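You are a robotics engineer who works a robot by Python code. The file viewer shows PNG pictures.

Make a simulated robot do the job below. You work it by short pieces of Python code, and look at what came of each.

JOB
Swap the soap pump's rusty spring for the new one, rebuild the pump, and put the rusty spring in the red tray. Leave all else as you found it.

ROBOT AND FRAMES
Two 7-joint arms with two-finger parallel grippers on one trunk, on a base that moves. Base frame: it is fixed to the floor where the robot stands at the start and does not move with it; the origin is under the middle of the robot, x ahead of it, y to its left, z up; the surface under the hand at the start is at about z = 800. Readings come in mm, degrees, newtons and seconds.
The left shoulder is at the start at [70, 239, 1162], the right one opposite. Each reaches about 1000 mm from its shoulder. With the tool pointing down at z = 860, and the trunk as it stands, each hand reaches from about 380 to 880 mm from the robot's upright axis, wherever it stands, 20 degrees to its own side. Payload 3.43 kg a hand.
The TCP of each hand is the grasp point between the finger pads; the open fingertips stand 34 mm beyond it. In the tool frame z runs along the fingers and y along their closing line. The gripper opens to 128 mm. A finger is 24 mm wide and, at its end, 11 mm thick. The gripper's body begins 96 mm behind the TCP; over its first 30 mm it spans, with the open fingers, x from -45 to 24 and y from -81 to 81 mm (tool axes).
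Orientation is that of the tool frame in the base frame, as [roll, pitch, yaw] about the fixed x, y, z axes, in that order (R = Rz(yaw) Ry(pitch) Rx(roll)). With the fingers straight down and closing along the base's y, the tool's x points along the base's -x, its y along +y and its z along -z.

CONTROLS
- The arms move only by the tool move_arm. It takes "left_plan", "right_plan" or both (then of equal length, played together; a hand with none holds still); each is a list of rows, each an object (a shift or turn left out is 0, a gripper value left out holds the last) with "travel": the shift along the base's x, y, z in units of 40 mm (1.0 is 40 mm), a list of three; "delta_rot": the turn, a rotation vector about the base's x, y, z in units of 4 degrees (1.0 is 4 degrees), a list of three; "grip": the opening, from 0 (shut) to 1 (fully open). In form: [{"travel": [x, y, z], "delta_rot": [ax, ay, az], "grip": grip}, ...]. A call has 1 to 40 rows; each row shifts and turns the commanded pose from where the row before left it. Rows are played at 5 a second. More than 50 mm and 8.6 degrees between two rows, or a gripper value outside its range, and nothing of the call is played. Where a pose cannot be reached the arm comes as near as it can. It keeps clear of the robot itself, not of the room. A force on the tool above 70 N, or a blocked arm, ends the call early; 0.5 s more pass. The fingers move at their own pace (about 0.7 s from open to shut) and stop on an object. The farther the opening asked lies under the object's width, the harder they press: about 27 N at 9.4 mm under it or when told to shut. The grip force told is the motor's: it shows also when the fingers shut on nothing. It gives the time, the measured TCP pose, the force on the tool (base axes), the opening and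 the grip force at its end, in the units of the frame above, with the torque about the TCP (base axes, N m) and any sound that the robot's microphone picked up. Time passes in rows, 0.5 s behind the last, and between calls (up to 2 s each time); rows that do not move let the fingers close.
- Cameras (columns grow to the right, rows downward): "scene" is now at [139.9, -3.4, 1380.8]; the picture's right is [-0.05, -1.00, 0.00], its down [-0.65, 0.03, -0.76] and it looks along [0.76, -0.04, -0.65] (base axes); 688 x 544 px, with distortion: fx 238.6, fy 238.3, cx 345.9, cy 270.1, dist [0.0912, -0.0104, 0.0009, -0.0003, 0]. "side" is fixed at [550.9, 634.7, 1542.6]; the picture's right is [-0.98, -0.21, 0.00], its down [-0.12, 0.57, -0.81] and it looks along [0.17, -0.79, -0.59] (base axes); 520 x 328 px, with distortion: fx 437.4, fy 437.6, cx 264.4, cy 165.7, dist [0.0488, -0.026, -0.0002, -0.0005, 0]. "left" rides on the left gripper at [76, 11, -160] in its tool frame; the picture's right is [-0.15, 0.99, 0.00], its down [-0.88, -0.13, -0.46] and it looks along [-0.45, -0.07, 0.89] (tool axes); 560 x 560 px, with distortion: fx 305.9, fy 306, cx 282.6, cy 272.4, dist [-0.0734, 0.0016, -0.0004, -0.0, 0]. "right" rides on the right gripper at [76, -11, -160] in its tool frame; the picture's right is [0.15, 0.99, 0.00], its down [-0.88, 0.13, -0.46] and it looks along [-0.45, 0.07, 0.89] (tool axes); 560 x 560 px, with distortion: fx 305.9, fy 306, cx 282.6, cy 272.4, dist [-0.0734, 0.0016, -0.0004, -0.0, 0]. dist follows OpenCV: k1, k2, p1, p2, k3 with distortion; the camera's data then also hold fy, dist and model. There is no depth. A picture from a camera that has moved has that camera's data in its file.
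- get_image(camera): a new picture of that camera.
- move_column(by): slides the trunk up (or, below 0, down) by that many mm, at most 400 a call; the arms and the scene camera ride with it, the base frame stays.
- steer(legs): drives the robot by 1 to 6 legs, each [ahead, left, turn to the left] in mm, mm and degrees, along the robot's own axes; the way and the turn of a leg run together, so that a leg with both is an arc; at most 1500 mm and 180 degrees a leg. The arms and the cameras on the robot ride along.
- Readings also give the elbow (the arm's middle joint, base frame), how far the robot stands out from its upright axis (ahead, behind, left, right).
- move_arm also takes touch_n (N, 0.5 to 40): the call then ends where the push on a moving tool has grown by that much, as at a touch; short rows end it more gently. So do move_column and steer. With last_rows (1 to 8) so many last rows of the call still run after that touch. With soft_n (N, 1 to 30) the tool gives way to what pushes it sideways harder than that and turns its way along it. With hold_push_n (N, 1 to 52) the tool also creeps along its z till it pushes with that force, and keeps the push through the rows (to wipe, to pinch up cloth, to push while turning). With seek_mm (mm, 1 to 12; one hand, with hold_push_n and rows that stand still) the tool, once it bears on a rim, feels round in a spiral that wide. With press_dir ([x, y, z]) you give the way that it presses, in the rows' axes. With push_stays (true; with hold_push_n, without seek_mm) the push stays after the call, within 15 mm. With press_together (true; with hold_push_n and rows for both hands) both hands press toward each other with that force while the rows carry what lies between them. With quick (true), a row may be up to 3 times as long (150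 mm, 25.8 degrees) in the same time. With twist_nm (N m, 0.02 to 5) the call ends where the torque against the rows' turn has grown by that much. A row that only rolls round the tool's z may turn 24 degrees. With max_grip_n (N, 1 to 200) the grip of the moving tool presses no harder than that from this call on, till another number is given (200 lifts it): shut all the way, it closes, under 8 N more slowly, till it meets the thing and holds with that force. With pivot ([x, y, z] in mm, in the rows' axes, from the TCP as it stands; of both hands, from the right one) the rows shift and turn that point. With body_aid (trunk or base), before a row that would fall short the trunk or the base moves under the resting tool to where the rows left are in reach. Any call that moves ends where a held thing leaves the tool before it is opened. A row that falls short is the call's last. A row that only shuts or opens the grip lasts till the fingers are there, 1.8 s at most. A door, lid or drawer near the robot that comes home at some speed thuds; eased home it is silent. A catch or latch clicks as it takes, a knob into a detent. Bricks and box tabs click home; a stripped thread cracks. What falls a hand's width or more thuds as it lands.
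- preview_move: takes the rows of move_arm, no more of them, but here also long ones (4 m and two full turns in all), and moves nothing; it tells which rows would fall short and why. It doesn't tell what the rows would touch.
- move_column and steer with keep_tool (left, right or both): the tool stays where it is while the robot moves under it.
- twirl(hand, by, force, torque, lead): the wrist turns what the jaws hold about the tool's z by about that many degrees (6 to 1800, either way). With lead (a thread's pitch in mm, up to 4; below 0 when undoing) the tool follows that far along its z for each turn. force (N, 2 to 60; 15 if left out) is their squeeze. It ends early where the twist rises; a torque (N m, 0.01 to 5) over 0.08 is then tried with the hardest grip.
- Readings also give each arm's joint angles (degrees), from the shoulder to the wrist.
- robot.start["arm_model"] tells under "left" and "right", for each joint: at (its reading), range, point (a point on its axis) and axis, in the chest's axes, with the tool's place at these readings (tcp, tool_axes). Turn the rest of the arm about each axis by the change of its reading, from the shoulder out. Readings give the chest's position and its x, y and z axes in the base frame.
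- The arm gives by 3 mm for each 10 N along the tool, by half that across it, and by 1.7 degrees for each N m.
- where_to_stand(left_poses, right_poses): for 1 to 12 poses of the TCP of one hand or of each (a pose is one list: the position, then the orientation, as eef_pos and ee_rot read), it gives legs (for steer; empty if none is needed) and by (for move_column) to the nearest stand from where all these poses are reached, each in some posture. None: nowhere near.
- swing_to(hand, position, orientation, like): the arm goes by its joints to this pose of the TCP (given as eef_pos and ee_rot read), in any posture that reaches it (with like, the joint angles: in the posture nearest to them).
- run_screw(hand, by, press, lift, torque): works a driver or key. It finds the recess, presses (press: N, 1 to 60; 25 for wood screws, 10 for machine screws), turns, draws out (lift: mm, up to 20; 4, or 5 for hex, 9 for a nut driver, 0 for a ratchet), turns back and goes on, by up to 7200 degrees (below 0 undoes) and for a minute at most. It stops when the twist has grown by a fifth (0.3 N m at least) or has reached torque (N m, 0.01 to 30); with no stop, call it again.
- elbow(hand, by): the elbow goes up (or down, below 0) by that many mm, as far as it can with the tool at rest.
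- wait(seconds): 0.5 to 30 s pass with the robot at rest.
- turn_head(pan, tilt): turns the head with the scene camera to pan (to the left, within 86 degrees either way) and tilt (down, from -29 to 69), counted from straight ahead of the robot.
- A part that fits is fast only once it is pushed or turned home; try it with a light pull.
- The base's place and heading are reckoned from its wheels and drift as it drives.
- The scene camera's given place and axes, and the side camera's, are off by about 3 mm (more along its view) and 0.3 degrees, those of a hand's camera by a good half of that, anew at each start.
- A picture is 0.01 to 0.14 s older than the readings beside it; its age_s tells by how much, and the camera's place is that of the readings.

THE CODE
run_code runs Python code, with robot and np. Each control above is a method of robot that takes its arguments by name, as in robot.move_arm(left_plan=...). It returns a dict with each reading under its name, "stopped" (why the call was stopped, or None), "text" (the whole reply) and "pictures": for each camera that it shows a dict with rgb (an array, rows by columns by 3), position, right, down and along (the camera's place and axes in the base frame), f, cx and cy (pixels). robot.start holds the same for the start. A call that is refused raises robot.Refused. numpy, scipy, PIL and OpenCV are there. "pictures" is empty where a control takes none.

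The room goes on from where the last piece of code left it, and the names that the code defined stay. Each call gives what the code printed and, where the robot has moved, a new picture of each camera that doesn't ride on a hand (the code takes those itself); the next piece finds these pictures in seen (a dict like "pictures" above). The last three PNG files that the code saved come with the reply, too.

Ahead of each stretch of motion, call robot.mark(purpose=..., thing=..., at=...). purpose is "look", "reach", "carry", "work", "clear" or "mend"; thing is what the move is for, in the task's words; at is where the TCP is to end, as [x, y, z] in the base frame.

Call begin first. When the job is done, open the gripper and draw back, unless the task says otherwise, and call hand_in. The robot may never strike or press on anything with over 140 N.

Request:
begin()

```text
The code runs in /workdir/runs/start0.
clock: 0.0
left_eef_pos: [448.2, 269.4, 1168.1]
left_ee_rot: [180.0, -0.1, -180.0]
left_contact_force: [-0.8, 1.1, -0.5]
left_wrist_torque: [0.03, 0.03, -0.01]
left_opening: 127.9
left_finger_force: 0.1
left_joint angles: [104.6, 51.0, -65.3, 120.0, 118.1, -115.1, 77.4]
left_elbow: [350.8, 556.0, 1247.5]
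right_eef_pos: [498.3, -158.3, 1116.1]
right_ee_rot: [180.0, -0.2, -179.9]
right_contact_force: [0.4, 0.0, 0.3]
right_wrist_torque: [0.0, -0.02, 0.0]
right_opening: 128.0
right_finger_force: 0.1
right_joint angles: [94.8, 34.7, -63.7, 115.4, -73.0, 114.1, -94.8]
right_elbow: [436.5, -455.3, 1208.2]
trunk travel left (down, up): [-642.0, 298.0]
robot x, y, heading: [-3.8, 3.1, -0.3]
stands out: [548.0, 299.0, 634.0, 539.0]
chest position: [4.8, 0.2, 1162.2]
chest axes: [[1.0, 0.0, -0.0039], [0.0, 1.0, -0.0005], [0.0039, 0.0005, 1.0]]
head pan, tilt: [-2.8, 40.6]
at 0 s; pictures: scene, side
```

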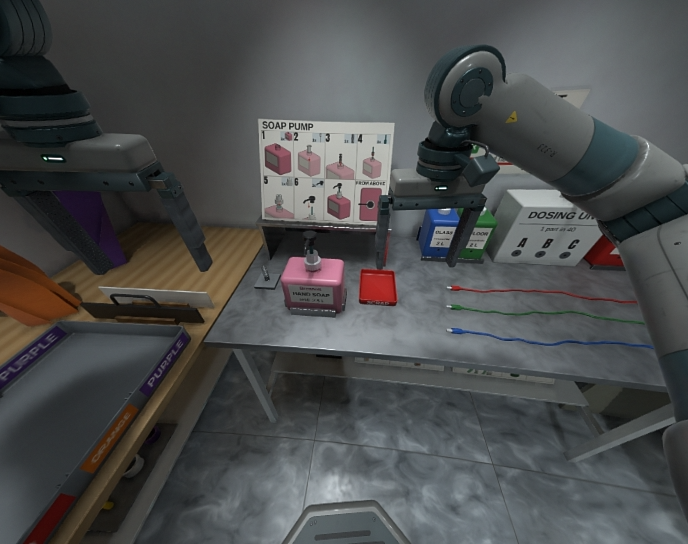

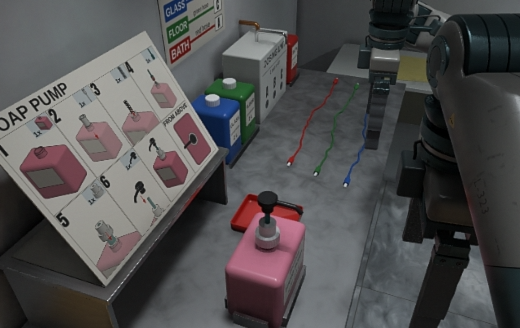

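```python
from PIL import Image
import cv2, json
print(robot.start.keys())
print({k:(v if k!='rgb' else v.shape) for k,v in robot.start['pictures']['scene'].items()})
def save(img,name,box=None,s=1):
    im=Image.fromarray(np.asarray(img).astype(np.uint8))
    if box: im=im.crop(box)
    if s!=1: im=im.resize((int(im.width*s),int(im.height*s)),Image.LANCZOS)
    im.save(name)
P0=robot.start['pictures']
save(P0['scene']['rgb'],'a.png',(240,105,420,330),5)
L=robot.get_image(camera='left');R=robot.get_image(camera='right')
print(L.keys())
save(L['pictures']['left']['rgb'],'l.png',None,1.6);save(R['pictures']['right']['rgb'],'r.png',None,1.6)
print(robot.start['arm_model'])
```

```text
dict_keys(['stopped', 'text', 'clock', 'left_eef_pos', 'left_ee_rot', 'left_contact_force', 'left_wrist_torque', 'left_opening', 'left_finger_force', 'left_joint angles', 'left_elbow', 'right_eef_pos', 'right_ee_rot', 'right_contact_force', 'right_wrist_torque', 'right_opening', 'right_finger_force', 'right_joint angles', 'right_elbow', 'trunk travel left (down, up)', 'robot x, y, heading', 'stands out', 'chest position', 'chest axes', 'head pan, tilt', 'pictures', 'arm_model'])
{'position': array([ 139.9,   -3.4, 1380.8]), 'right': array([-4.880e-02, -9.988e-01,  7.000e-04]), 'down': array([-0.6535,  0.0314, -0.7562]), 'along': array([ 0.7553, -0.0373, -0.6543]), 'f': 238.6, 'cx': 345.9, 'cy': 270.1, 'fy': 238.3, 'dist': array([ 0.0912, -0.0104,  0.0009, -0.0003,  0.    ]), 'model': 'radial', 'age_s': 0.051, 'rgb': (544, 688, 3)}
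dict_keys(['stopped', 'text', 'taken', 'pictures'])
{'left': {'at': [104.6, 51.0, -65.31, 119.99, 118.07, -115.12, 77.43], 'range': [[-66.0, 170.0], [-23.0, 147.0], [-147.0, 147.0], [2.0, 144.0], [-164.0, 164.0], [-115.0, 115.0], [-172.0, 172.0]], 'point': [[65.5, 162.8, 0.7], [65.5, 238.9, 0.7], [143.7, 338.8, 21.5], [344.9, 553.1, 88.9], [392.5, 470.6, 148.8], [437.0, 268.2, 246.2], [437.4, 268.3, 191.2]], 'axis': [[0.0, -1.0, -0.0005], [-0.2558, -0.0004, 0.9667], [-0.6084, -0.7771, -0.1613], [0.5462, -0.2626, -0.7954], [-0.1946, 0.8839, -0.4254], [-0.9759, -0.218, -0.0067], [-0.0067, -0.0005, 1.0]], 'slides': [False, False, False, False, False, False, False], 'tcp': [438.6, 268.4, 10.2], 'tool_axes': [[-1.0, -0.0004, -0.0067], [-0.0004, 1.0, 0.0005], [0.0067, 0.0005, -1.0]]}, 'right': {'at': [94.83, 34.71, -63.73, 115.37, -72.98, 114.05, -94.78], 'range': [[-66.0, 170.0], [-23.0, 147.0], [-147.0, 147.0], [2.0, 144.0], [-164.0, 164.0], [-115.0, 115.0], [-172.0, 172.0]], 'point': [[65.5, -163.8, 0.5], [65.5, -240.0, 0.5], [170.7, -313.2, 9.8], [431.6, -459.9, 47.3], [470.3, -368.3, 100.2], [487.1, -160.1, 193.7], [487.5, -160.1, 138.7]], 'axis': [[0.0, -1.0, -0.0005], [0.088, 0.0005, -0.9961], [0.8189, -0.5694, 0.0721], [-0.33, -0.3643, 0.8709], [0.0735, 0.9098, 0.4084], [-0.9965, 0.0835, -0.0066], [0.0066, 0.0004, -1.0]], 'slides': [False, False, False, False, False, False, False], 'tcp': [488.7, -160.0, -42.3], 'tool_axes': [[-1.0, 0.0001, -0.0066], [0.0001, 1.0, 0.0004], [0.0066, 0.0004, -1.0]]}}
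at 0 s; pictures: a.png, l.png, r.png
```

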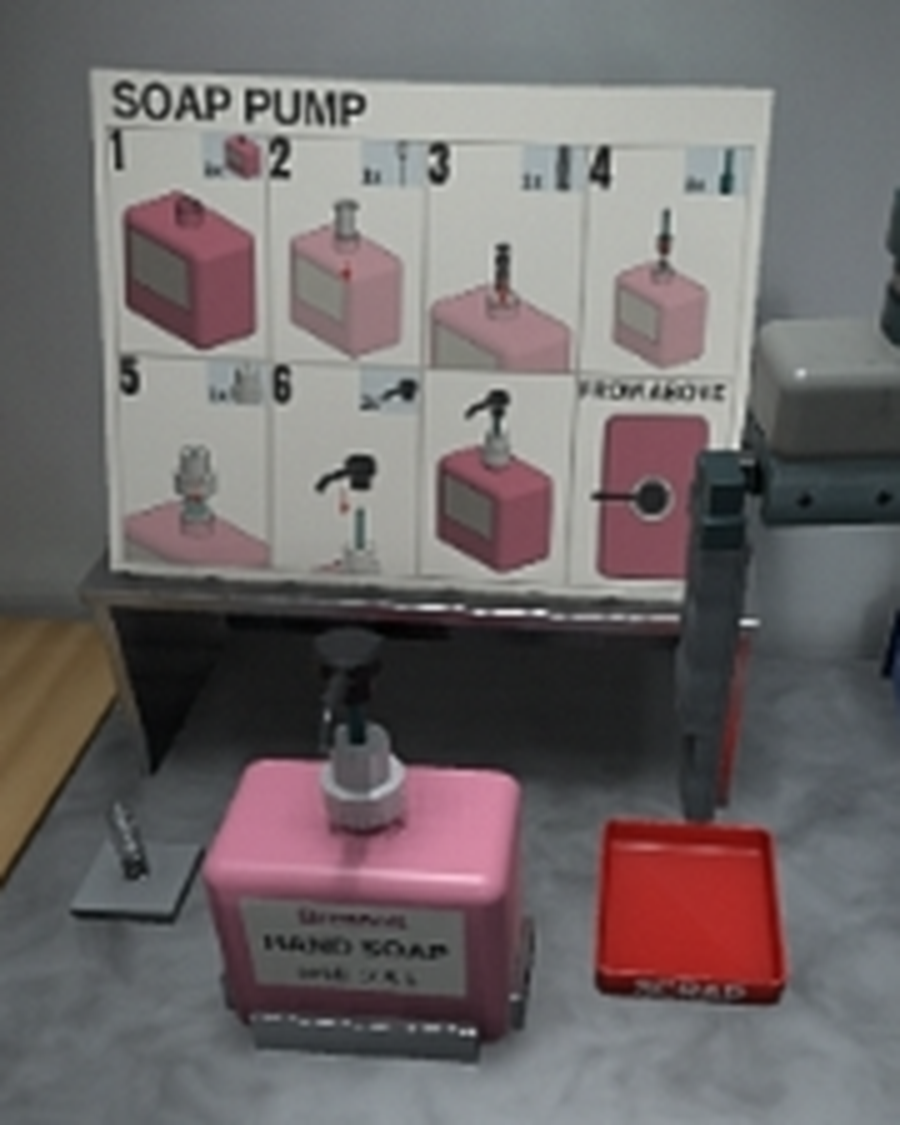

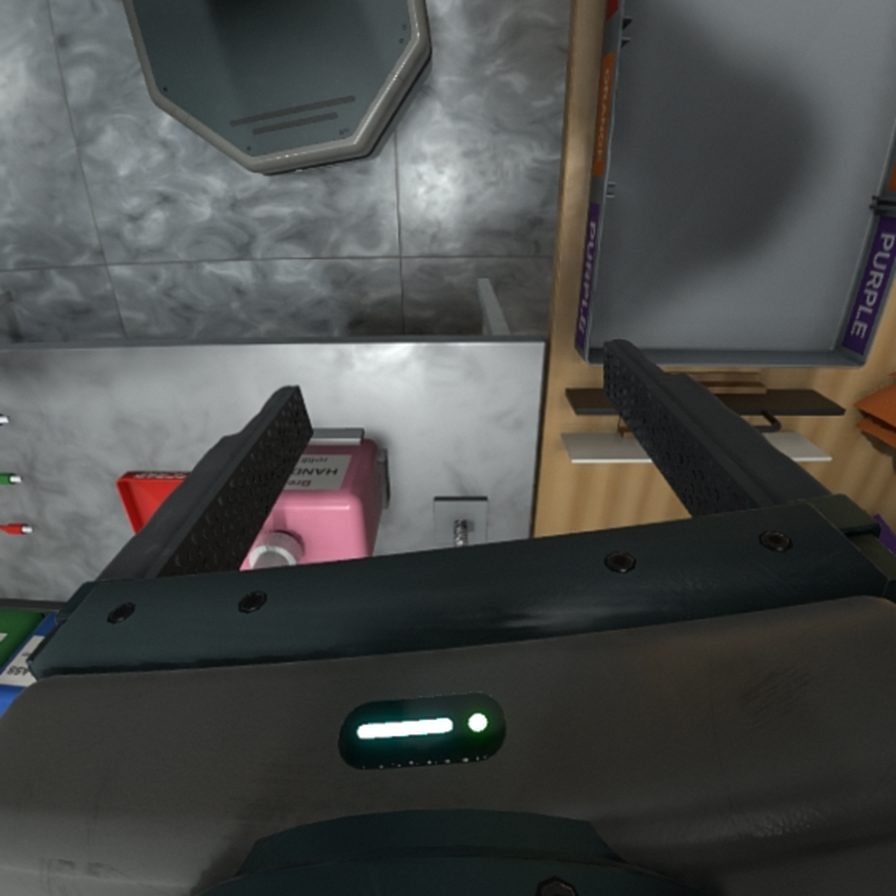

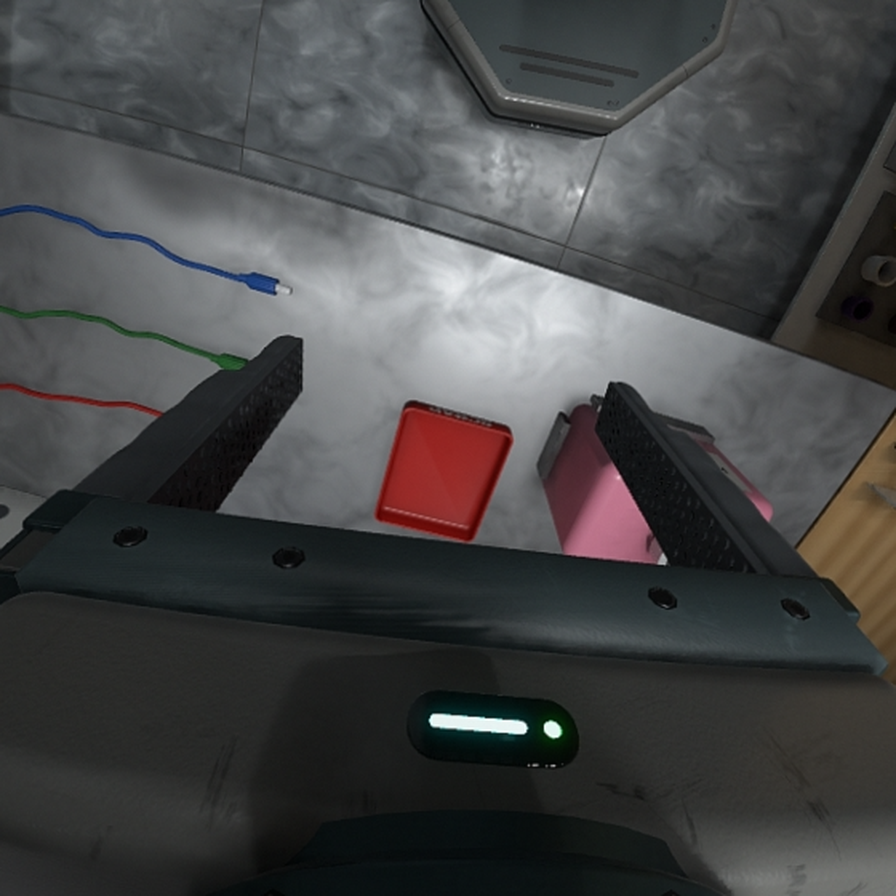

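```python
def grab(cam,n=1):
    ims=[];
    for i in range(n):
        p=robot.get_image(camera=cam)['pictures'][cam]; ims.append(p['rgb'].astype(float))
    p=dict(p); p['rgb']=np.clip(np.mean(ims,0),0,255).astype(np.uint8); return p
S=grab('side',6); C=grab('scene',6)
print({k:(v if k!='rgb' else v.shape) for k,v in S.items()})
save(S['rgb'],'a.png',(0,20,240,300),4.5)
save(S['rgb'],'b.png',(200,170,330,328),7)
save(C['rgb'],'c.png',(255,115,400,230),8)
print(robot.get_image(camera='side')['text'])
```

```text
{'position': array([ 550.9,  634.7, 1542.6]), 'right': array([-0.9775, -0.2108,  0.    ]), 'down': array([-0.1237,  0.5737, -0.8096]), 'along': array([ 0.1706, -0.7915, -0.5869]), 'f': 437.4, 'cx': 264.4, 'cy': 165.7, 'fy': 437.6, 'dist': array([ 0.0488, -0.026 , -0.0002, -0.0005,  0.    ]), 'model': 'radial', 'age_s': 0.036, 'rgb': (328, 520, 3)}
taken
at 0 s; pictures: a.png, b.png, c.png
```

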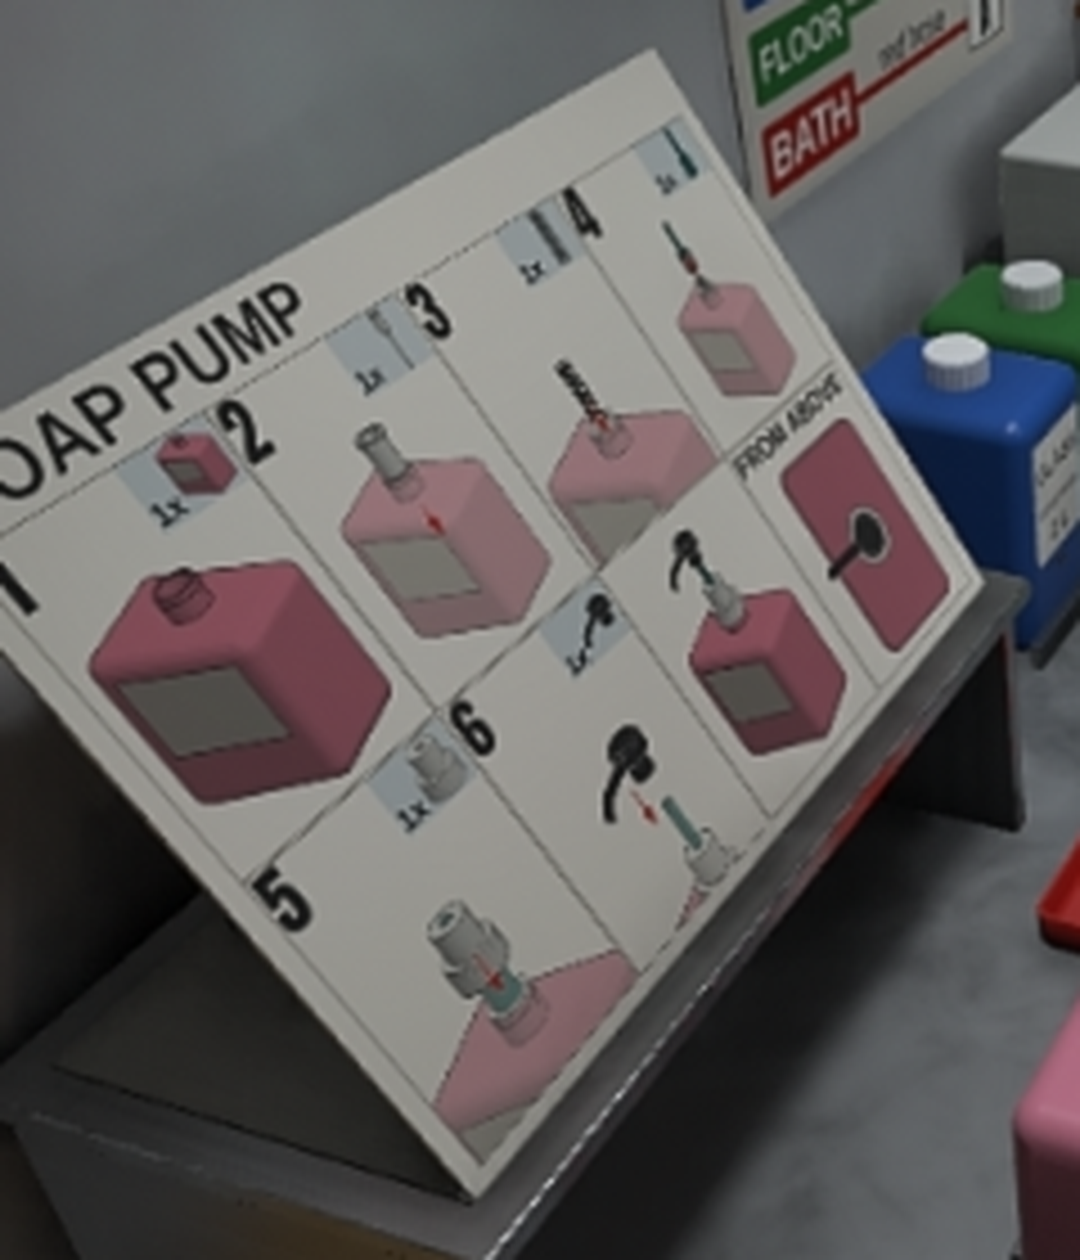

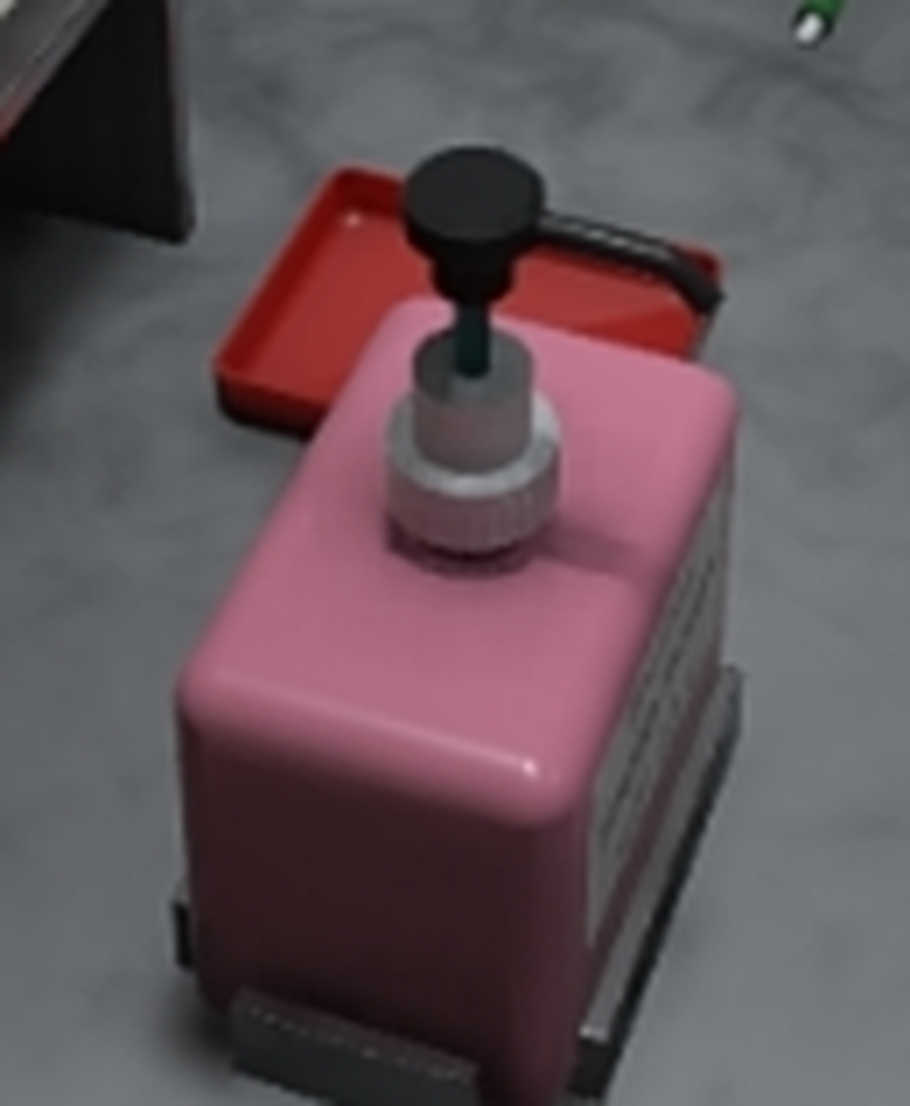

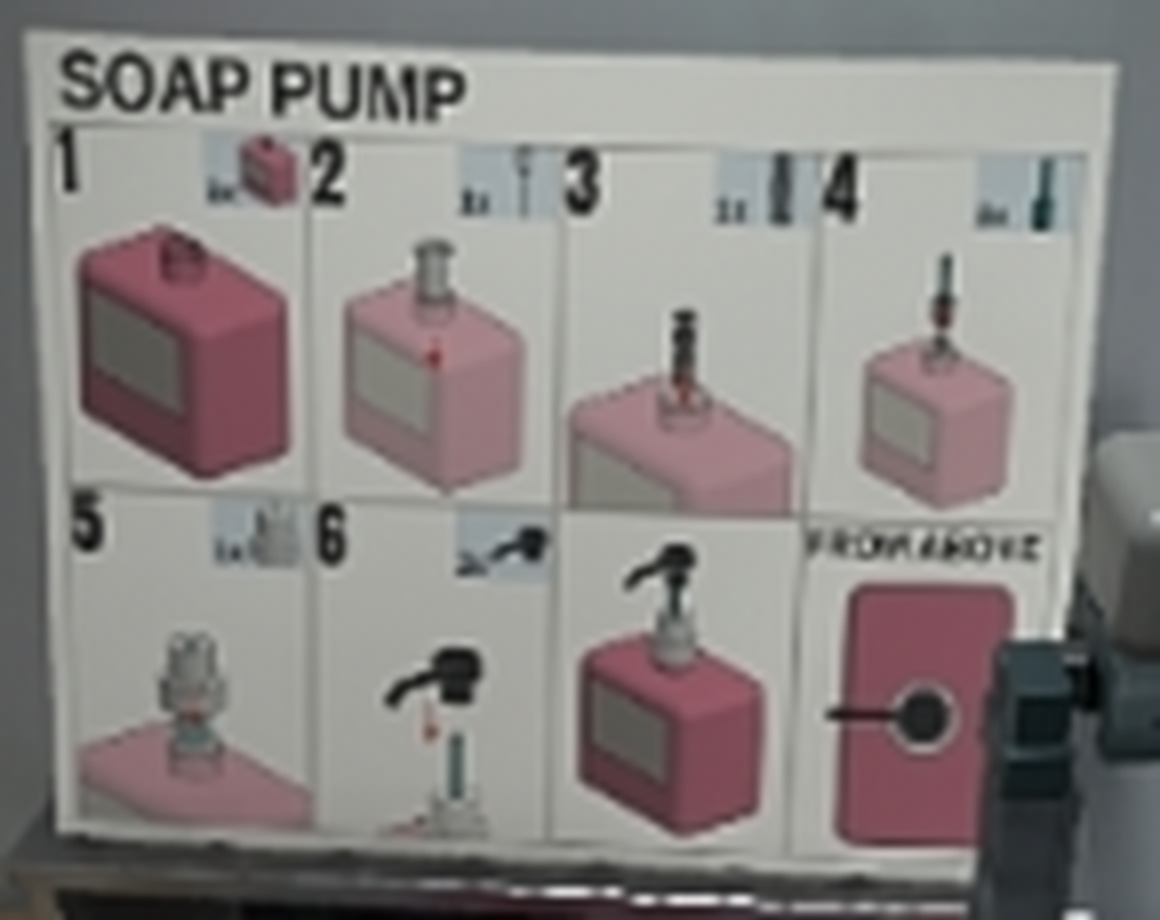

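```python
from scipy.spatial.transform import Rotation as Rot
def K(p): return np.array([[p['f'],0,p['cx']],[0,p.get('fy',p['f']),p['cy']],[0,0,1.]])
def CR(p): return np.array([p['right'],p['down'],p['along']],float)
def ray(p,u,v):
    x=cv2.undistortPointsIter(np.array([[[u,v]]],float),K(p),np.array(p['dist'],float),None,None,(cv2.TERM_CRITERIA_COUNT|cv2.TERM_CRITERIA_EPS,100,1e-9))[0,0]
    d=CR(p).T@np.array([x[0],x[1],1.]); return np.array(p['position'],float),d/np.linalg.norm(d)
def proj(p,X):
    X=np.atleast_2d(np.array(X,float)); c=(X-p['position'])@CR(p).T
    return cv2.projectPoints(c.reshape(-1,1,3),np.zeros(3),np.zeros(3),K(p),np.array(p['dist'],float))[0].reshape(-1,2)
def onz(p,u,v,z):
    o,d=ray(p,u,v); return o+d*(z-o[2])/d[2]
def tri(*obs):
    A=np.zeros((3,3));b=np.zeros(3);rs=[]
    for p,u,v in obs:
        o,d=ray(p,u,v);M=np.eye(3)-np.outer(d,d);A+=M;b+=M@o;rs.append((o,M))
    X=np.linalg.solve(A,b); return X,[round(float(np.linalg.norm(M@(X-o))),2) for o,M in rs]
from PIL import ImageDraw
def zoom(p,name,box,s,step=10,pts=None,gamma=1.0,lines=None):
    a=np.asarray(p['rgb']).astype(float)/255
    a=(a**gamma*255).astype(np.uint8)
    im=Image.fromarray(a).crop(box); im=im.resize((int(im.width*s),int(im.height*s)),Image.BICUBIC)
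    d=ImageDraw.Draw(im)
    f=lambda u,v:((u-box[0]+.5)*s,(v-box[1]+.5)*s)
    if step:
        for u in range((box[0]//step+1)*step,box[2],step):
            x=f(u,0)[0]; d.line([x,0,x,8],fill='yellow'); d.text((x+2,8),str(u),fill='yellow')
            for v in range((box[1]//step+1)*step,box[3],step):
                y=f(u,v)[1]; d.ellipse([x-1,y-1,x+1,y+1],fill='yellow')
        for v in range((box[1]//step+1)*step,box[3],step):
            y=f(0,v)[1]; d.line([0,y,8,y],fill='yellow'); d.text((10,y-4),str(v),fill='yellow')
    if pts is not None:
        for u,v in pts:
            x,y=f(u,v); d.ellipse([x-1.5,y-1.5,x+1.5,y+1.5],fill='lime')
    if lines is not None:
        for l in lines:
            d.line([f(u,v) for u,v in l],fill='lime',width=1)
    im.save(name)
np.set_printoptions(precision=2,suppress=True)
zoom(C,'a.png',(245,220,405,325),7,gamma=.7)
zoom(S,'b.png',(215,180,320,328),8,gamma=.7)
```

```text
at 0 s; pictures: a.png, b.png
```

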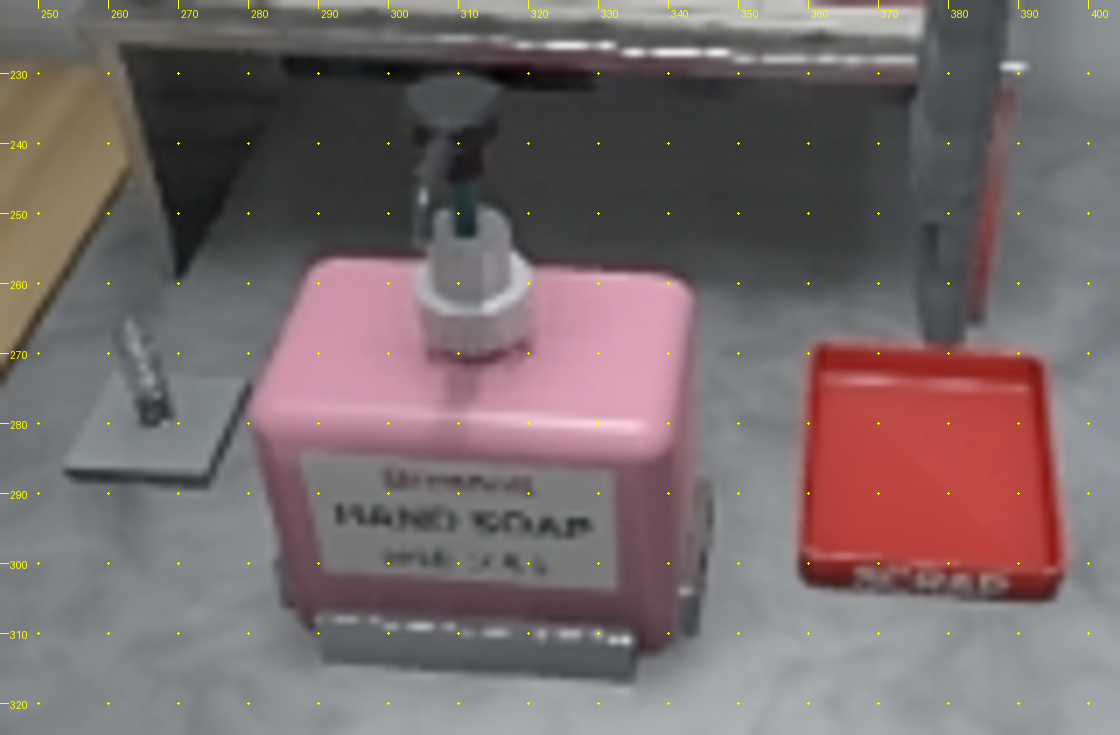

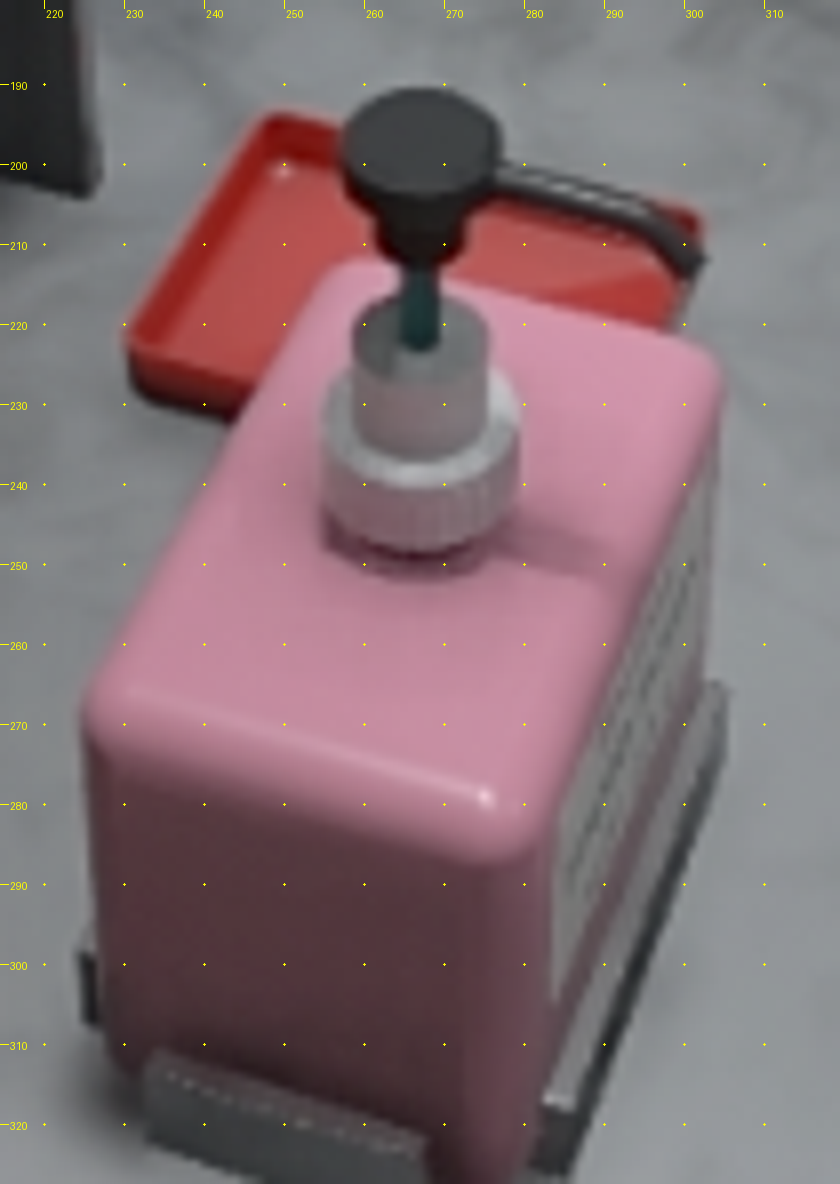

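```python
print('head top',tri((C,309.3,233.7),(S,267.2,197.2)))
print('collar top',tri((C,311.5,252.3),(S,267,221.8)))
print('collar shoulder',tri((C,312,259.7),(S,267,232)))
print('nozzle tip',tri((C,304.8,254.5),(S,301,213)))
print('tray far right top',tri((C,393,271),(S,248,194)))
print('tray far left top',tri((C,361,269),(S,230.5,222)))
print('tray near right top',tri((C,396,300),(S,302,206)))
L0=grab('left',3);R0=grab('right',3)
zoom(L0,'a.png',(140,255,330,365),6)
zoom(R0,'b.png',(220,230,500,370),4,step=20)
for u,v in [(253.5,286),(274.5,287.5),(280,274),(260,273),(266,279),(290.5,314),(335,317)]: print((u,v),onz(C,u,v,800),onz(C,u,v,805))
```

```text
head top (array([ 668.55,   63.74, 1051.23]), [1.09, 1.09])
collar top (array([668.53,  63.55, 992.54]), [1.44, 1.44])
collar shoulder (array([668.13,  64.37, 967.47]), [1.69, 1.69])
nozzle tip (array([ 606.77,   71.94, 1032.54]), [1.93, 1.93])
tray far right top (array([ 773.89, -203.4 ,  822.68]), [1.97, 1.97])
tray far left top (array([788.3 , -90.88, 824.93]), [2.49, 2.49])
tray near right top (array([ 631.78, -183.03,  827.04]), [0.82, 0.82])
(253.5, 286) [742.79 282.16 800.  ] [737.6 279.7 805. ]
(274.5, 287.5) [731.63 210.55 800.  ] [726.53 208.71 805.  ]
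(280, 274) [800.3  203.16 800.  ] [794.61 201.39 805.  ]
(260, 273) [809.38 275.37 800.  ] [803.62 272.97 805.  ]
(266, 279) [775.99 247.58 800.  ] [770.52 245.42 805.  ]
(290.5, 314) [614.16 142.   800.  ] [610.08 140.75 805.  ]
(335, 317) [595.44   6.94 800.  ] [591.52   6.85 805.  ]
at 0 s; pictures: a.png, b.png
```

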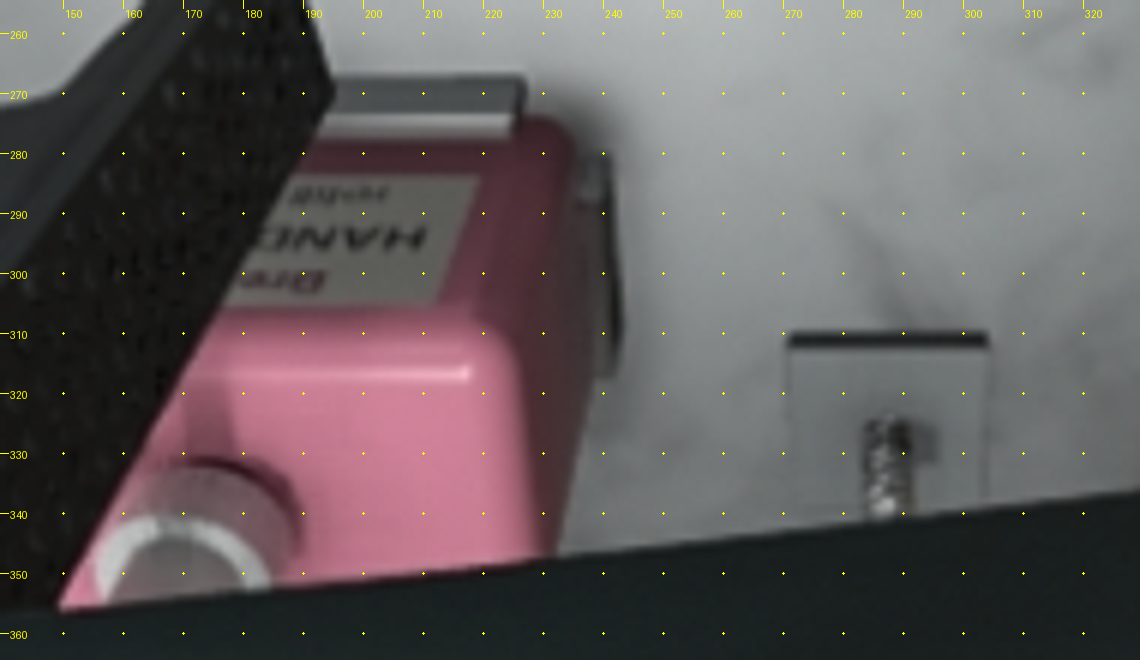

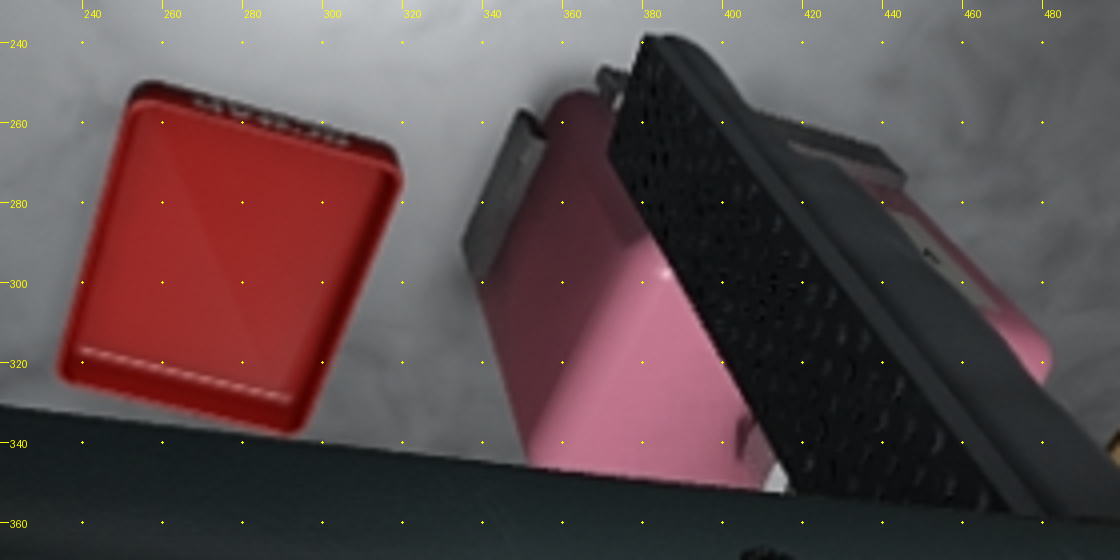

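```python
print('plate near-left top',tri((C,253.5,286),(L0,304.2,312.2)))
print('plate near-right top',tri((C,274,287.3),(L0,270.5,312.4)))
print('spring base',tri((C,266.3,278.5),(L0,287.3,327.5)))
print('holder near left bottom',tri((C,290.7,314),(L0,227,267)))
print('tray near left top',tri((C,358.7,298.5),(R0,320,273)))
print('tray near right top',tri((C,396,300.5),(R0,252,254)))
print('tray far right top',tri((C,393.5,270.5),(R0,233.5,325)))
print('shelf leg right bottom front',tri((C,384,265.7),(S,226,204)))
print('board corners')
print(tri((C,262.3,218.5),(S,105,285.5)))
print(tri((C,394.3,122.5),(S,144.5,30.5)))
print('shelf left leg front bottom',onz(C,270,259.5,800))
o,d=ray(C,263,266)
for z in (850,860,870,880): print(z,o+d*(z-o[2])/d[2])
zoom(C,'a.png',(248,258,285,292),24,step=5,gamma=.8)
print(robot.where_to_stand(left_poses=[[668,64,985,180,0,180],[668,64,1100,180,0,180],[770,245,870,180,0,180],[680,-120,870,180,0,180]],right_poses=[[668,64,1050,180,0,172],[668,64,1110,180,0,172]]))
```

```text
plate near-left top (array([720.79, 271.74, 821.18]), [0.0, 0.0])
plate near-right top (array([712.41, 205.03, 819.84]), [0.02, 0.02])
spring base (array([746.47, 234.18, 829.67]), [0.41, 0.41])
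holder near left bottom (array([605.88, 139.02, 809.83]), [0.2, 0.2])
tray near left top (array([647.47, -71.97, 817.07]), [3.93, 3.93])
tray near right top (array([ 626.23, -186.76,  825.54]), [5.6, 5.6])
tray far right top (array([ 777.25, -208.73,  816.58]), [3.73, 3.73])
shelf leg right bottom front (array([ 828.37, -181.84,  800.08]), [0.38, 0.38])
board corners
(array([893.06, 243.57, 975.73]), [2.31, 2.31])
(array([ 980.99, -190.35, 1233.88]), [1.51, 1.51])
shelf left leg front bottom [887.54 254.77 800.  ]
850 [787.91 249.29 850.  ]
860 [775.7  244.53 860.  ]
870 [763.49 239.77 870.  ]
880 [751.29 235.01 880.  ]
{'stopped': None, 'text': 'legs: [[150.0, -75.0, 0.0]]\nby: 0.0', 'legs': [[150.0, -75.0, 0.0]], 'by': 0.0, 'pictures': {}}
at 0 s; pictures: scene, side, a.png
```

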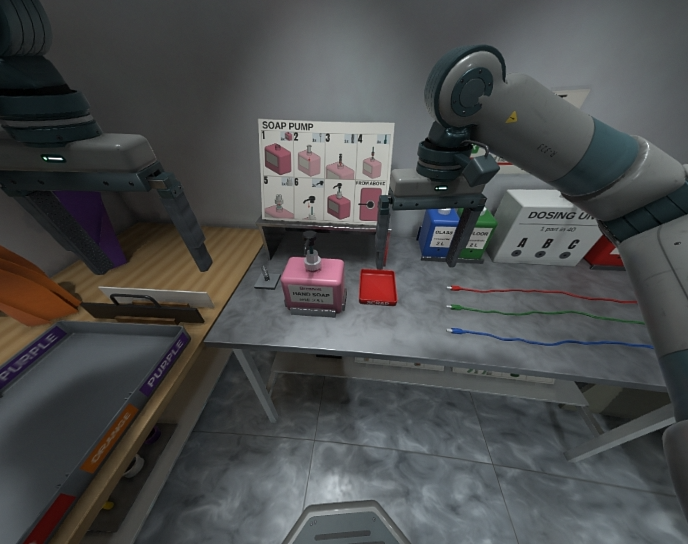

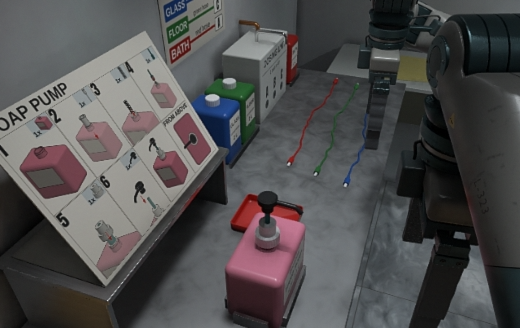

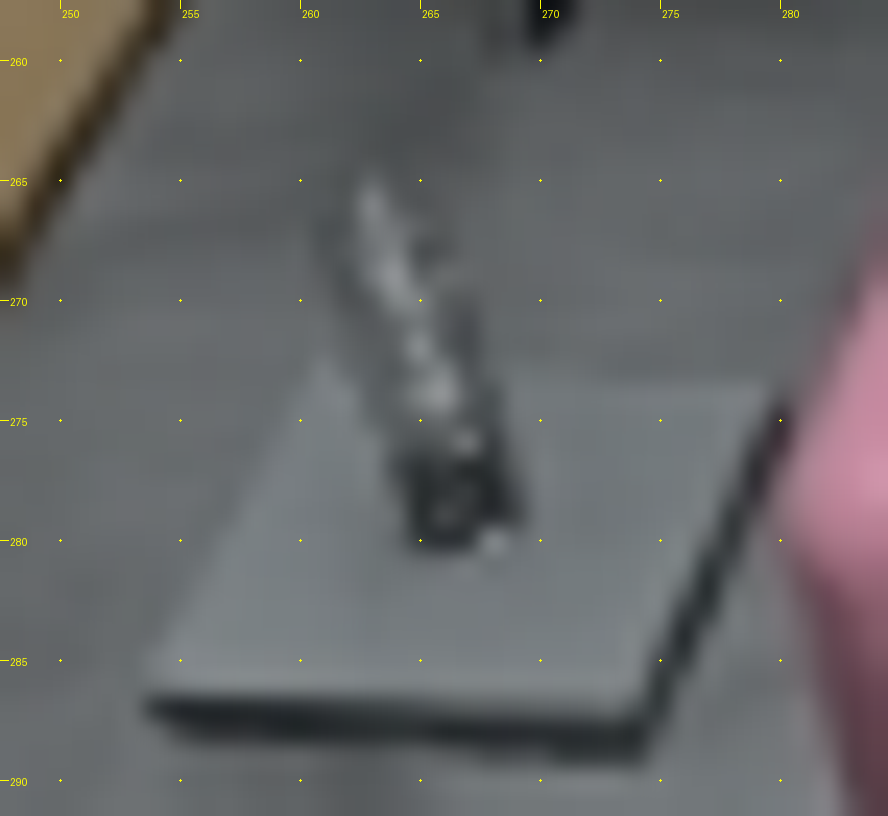

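```python
from scipy.spatial.transform import Slerp
def RR(e): return Rot.from_euler('xyz',e,degrees=True)
def down(yaw=0.): return RR([180,0,180+yaw])
last=dict(robot.start)
cmd={h:[np.array(last[h+'_eef_pos'],float),RR(last[h+'_ee_rot'])] for h in('left','right')}
def longrows(h,poses):
    p,r=cmd[h];rows=[]
    for P,Q in poses:
        P=np.array(P,float)
        rows.append({'travel':((P-p)/40).tolist(),'delta_rot':((Q*r.inv()).as_rotvec(degrees=True)/4).tolist()});p,r=P,Q
    return rows
def prev(h,poses):
    return robot.preview_move(**{h+'_plan':longrows(h,poses)})['text']
print(prev('right',[([600,0,1130],down(-8)),([668,64,1120],down(-8)),([668,64,1055],down(-8))]))
for P in ([668,64,1110],[668,64,985],[770,245,870],[680,-120,860],[665,-105,860],[600,220,835]):
    print(P,prev('left',[(P,down(-8))]))
```

```text
every row is in reach
[668, 64, 1110] every row is in reach
[668, 64, 985] every row is in reach
[770, 245, 870] every row is in reach
[680, -120, 860] every row is in reach
[665, -105, 860] every row is in reach
[600, 220, 835] every row is in reach
at 0 s; pictures: scene, side
```

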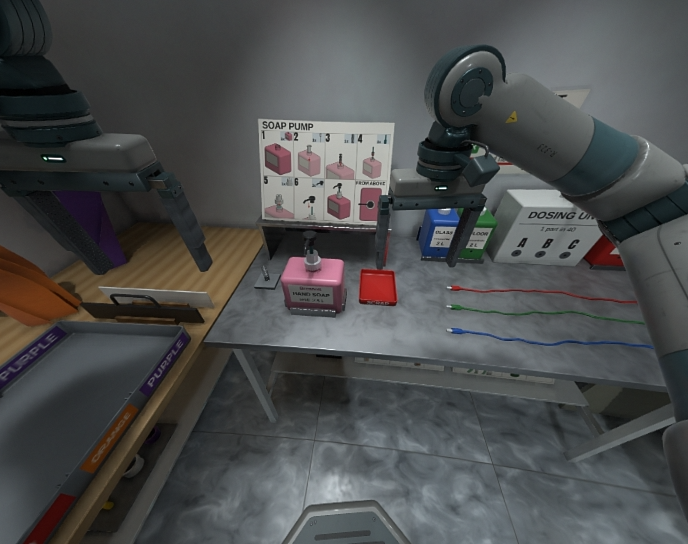

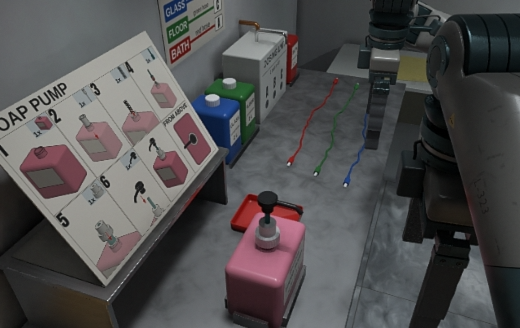

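```python
grip={'left':1.0,'right':1.0}
def rounded(pts,r):
    pts=[np.array(p,float) for p in pts]; out=[pts[0]]
    rs=r if hasattr(r,'__len__') else [r]*len(pts)
    for i in range(1,len(pts)-1):
        a,b,c=pts[i-1],pts[i],pts[i+1]
        la,lc=np.linalg.norm(b-a),np.linalg.norm(c-b)
        ra=min(rs[i-1],la*(1 if i==1 else .5));rc=min(rs[i-1],lc*(1 if i==len(pts)-2 else .5))
        p0=b+(a-b)/la*ra;p2=b+(c-b)/lc*rc
        for t in np.linspace(0,1,15): out.append((1-t)**2*p0+2*t*(1-t)*b+t*t*p2)
    out.append(pts[-1]); return np.array(out)
def prof(n,acc=.3):
    t=np.linspace(0,1,201); v=np.clip(np.minimum(t,1-t)/acc,0,1); v=v*v*(3-2*v)+.05
    s=np.concatenate([[0],np.cumsum((v[1:]+v[:-1])/2)]); s/=s[-1]
    return np.interp(np.linspace(0,1,n+1),t,s)
def mkplan(h,pts,rot=None,opening=None,v=140,n=None,r=35,rspan=(0,1),gspan=(0,1)):
    p0,r0=cmd[h]; rot=r0 if rot is None else rot
    path=rounded([p0]+list(pts),r); d=np.concatenate([[0],np.cumsum(np.linalg.norm(np.diff(path,axis=0),axis=1))])
    rv=(rot*r0.inv()).as_rotvec(degrees=True)
    if n is None: n=int(max(2,np.ceil(d[-1]/(v*.2)*1.4),np.ceil(np.linalg.norm(rv)/(rspan[1]-rspan[0])/7.5*1.4)))
    n=min(n,40); s=prof(n)
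    Pp=np.array([np.interp(s*d[-1],d,path[:,k]) for k in range(3)]).T
    fr=np.clip((s-rspan[0])/(rspan[1]-rspan[0]),0,1); fg=np.clip((s-gspan[0])/(gspan[1]-gspan[0]),0,1)
    rows=[]
    for i in range(n):
        row={'travel':((Pp[i+1]-Pp[i])/40).tolist(),'delta_rot':(rv*(fr[i+1]-fr[i])/4).tolist()}
        if opening is not None: row['grip']=float(grip[h]+(opening/128-grip[h])*fg[i+1])
        rows.append(row)
    return rows,(Pp[-1],rot,opening)
def show(r,hs=('left','right')):
    print('t',r.get('clock'),'stopped:',r['stopped'])
    for h in hs:
        print(' ',h,r[h+'_eef_pos'],r[h+'_ee_rot'],'F',r[h+'_contact_force'],'T',r[h+'_wrist_torque'],'open',r[h+'_opening'],'gf',r[h+'_finger_force'])
    known=set(robot.start.keys())
    for k in r:
        if k not in known: print('  ',k,':',r[k])
def sync(h,r=None):
    r=r or last; cmd[h]=[np.array(r[h+'_eef_pos'],float),RR(r[h+'_ee_rot'])]
def play(plans,**kw):
    global last
    r=robot.move_arm(**{h+'_plan':pl[0] for h,pl in plans.items()},**kw); last=r
    for h,pl in plans.items():
        P,Q,o=pl[1]
        if r['stopped']: cmd[h]=[np.array(r[h+'_eef_pos'],float),Q]
        else: cmd[h]=[P,Q]
        if o is not None: grip[h]=o/128
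    show(r,list(plans)); return r
def go(h,pts,rot=None,opening=None,v=140,n=None,r=35,rspan=(0,1),gspan=(0,1),**kw):
    return play({h:mkplan(h,pts,rot,opening,v,n,r,rspan,gspan)},**kw)
def setgrip(h,opening,extra=0,**kw):
    return play({h:([{'grip':opening/128}]*(1+extra),(cmd[h][0],cmd[h][1],opening))},**kw)
robot.mark(purpose='reach',thing='pump head',at=[668.5,64,1058])
r=go('right',[[668.5,64,1108]],down(-7.7),opening=62,v=170)
print(r['text'])
R1=grab('right',4)
save(R1['rgb'],'a.png',None,1.6)
```

```text
t 3.8 stopped: None
  right [667.2, 63.1, 1109.5] [179.8, 0.1, 172.4] F [-0.7, 0.1, -0.5] T [-0.03, -0.01, -0.02] open 63.1 gf 0.1
   right joints allow a turn about the tool's z of : [290.0, -60.0]
clock: 3.8
left_eef_pos: [448.4, 269.7, 1168.0]
left_ee_rot: [-179.9, -0.1, -180.0]
left_contact_force: [0.2, 1.0, -0.7]
left_wrist_torque: [0.03, -0.03, -0.02]
left_opening: 127.9
left_finger_force: 0.0
left_joint angles: [104.7, 50.8, -65.3, 119.9, 118.2, -115.2, 77.6]
left_elbow: [351.7, 554.8, 1246.7]
right_eef_pos: [667.2, 63.1, 1109.5]
right_ee_rot: [179.8, 0.1, 172.4]
right_contact_force: [-0.7, 0.1, -0.5]
right_wrist_torque: [-0.03, -0.01, -0.02]
right_opening: 63.1
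right_finger_force: 0.1
right_joint angles: [105.5, 1.6, -86.0, 63.0, -78.3, 100.5, -109.3]
right_elbow: [483.1, -220.3, 1276.7]
right joints allow a turn about the tool's z of: [290.0, -60.0]
trunk travel left (down, up): [-642.0, 298.0]
robot x, y, heading: [-3.8, 3.1, -0.3]
stands out: [719.0, 299.0, 634.0, 302.0]
chest position: [4.6, 2.3, 1160.3]
chest axes: [[1.0, 0.0, -0.0043], [0.0, 1.0, -0.0015], [0.0043, 0.0015, 1.0]]
head pan, tilt: [-2.8, 40.6]
at 4 s; pictures: scene, side, a.png
```

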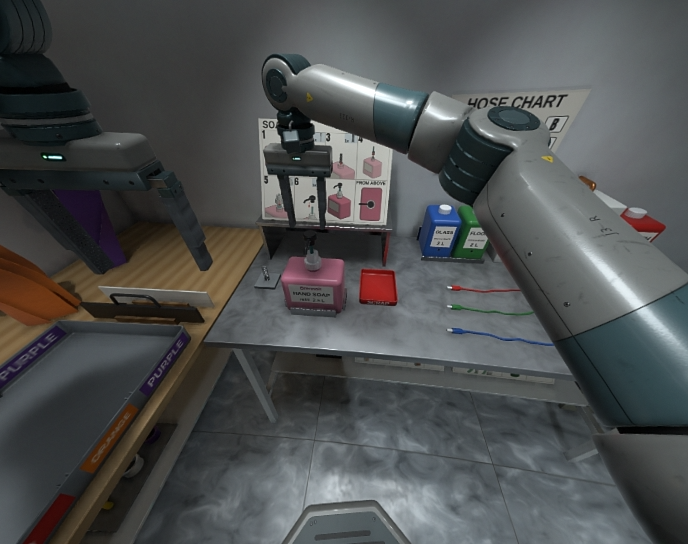

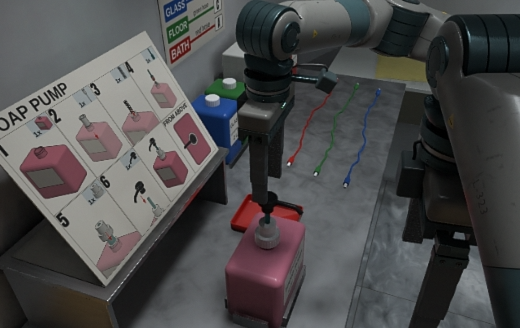

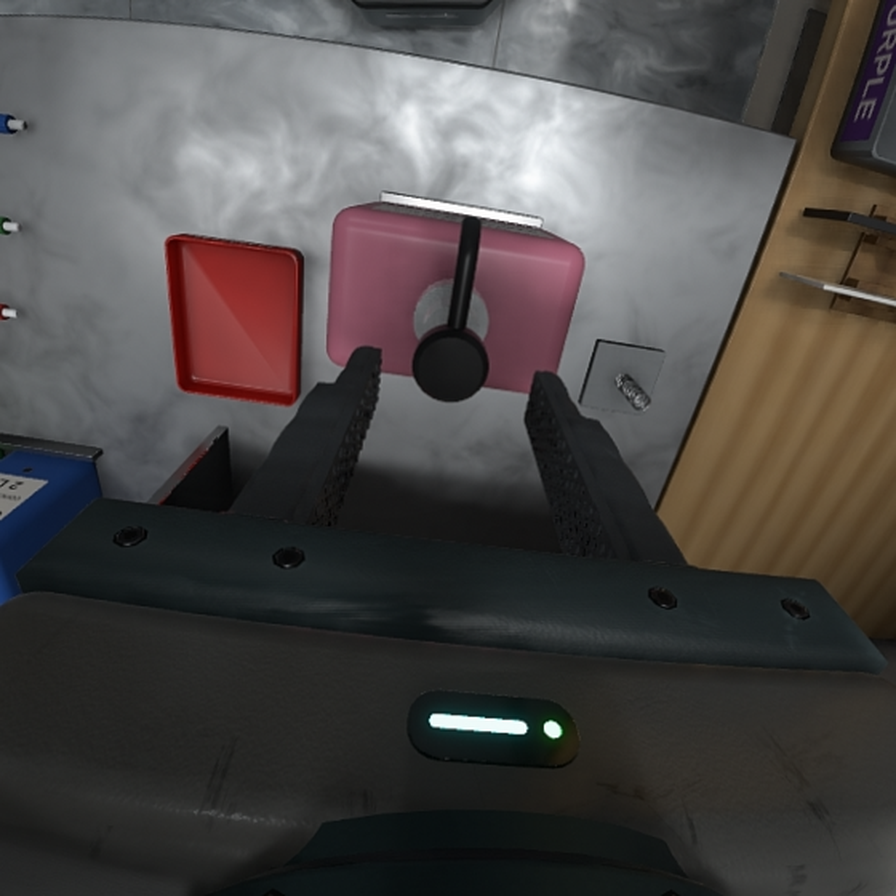

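```python
def circ(c,r,n=48): 
    t=np.linspace(0,2*np.pi,n); return np.array(c,float)+np.c_[r*np.cos(t),r*np.sin(t),0*t]
zoom(R1,'a.png',(230,120,340,265),7,gamma=.7,lines=[proj(R1,circ([668.5,64,1051.2],17.5)),proj(R1,circ([668.5,64,967.5],23))])
zoom(R1,'b.png',(355,205,425,270),13,step=5,gamma=.8)
print({k:v for k,v in R1.items() if k!='rgb'})
```

```text
{'position': array([ 588.9,   61.5, 1267.2]), 'right': array([-0.01,  1.  , -0.  ]), 'down': array([0.89, 0.01, 0.46]), 'along': array([ 0.46,  0.01, -0.89]), 'f': 305.9, 'cx': 282.6, 'cy': 272.4, 'fy': 306.0, 'dist': array([-0.07,  0.  , -0.  , -0.  ,  0.  ]), 'model': 'radial', 'age_s': 0.02}
at 4 s; pictures: a.png, b.png
```

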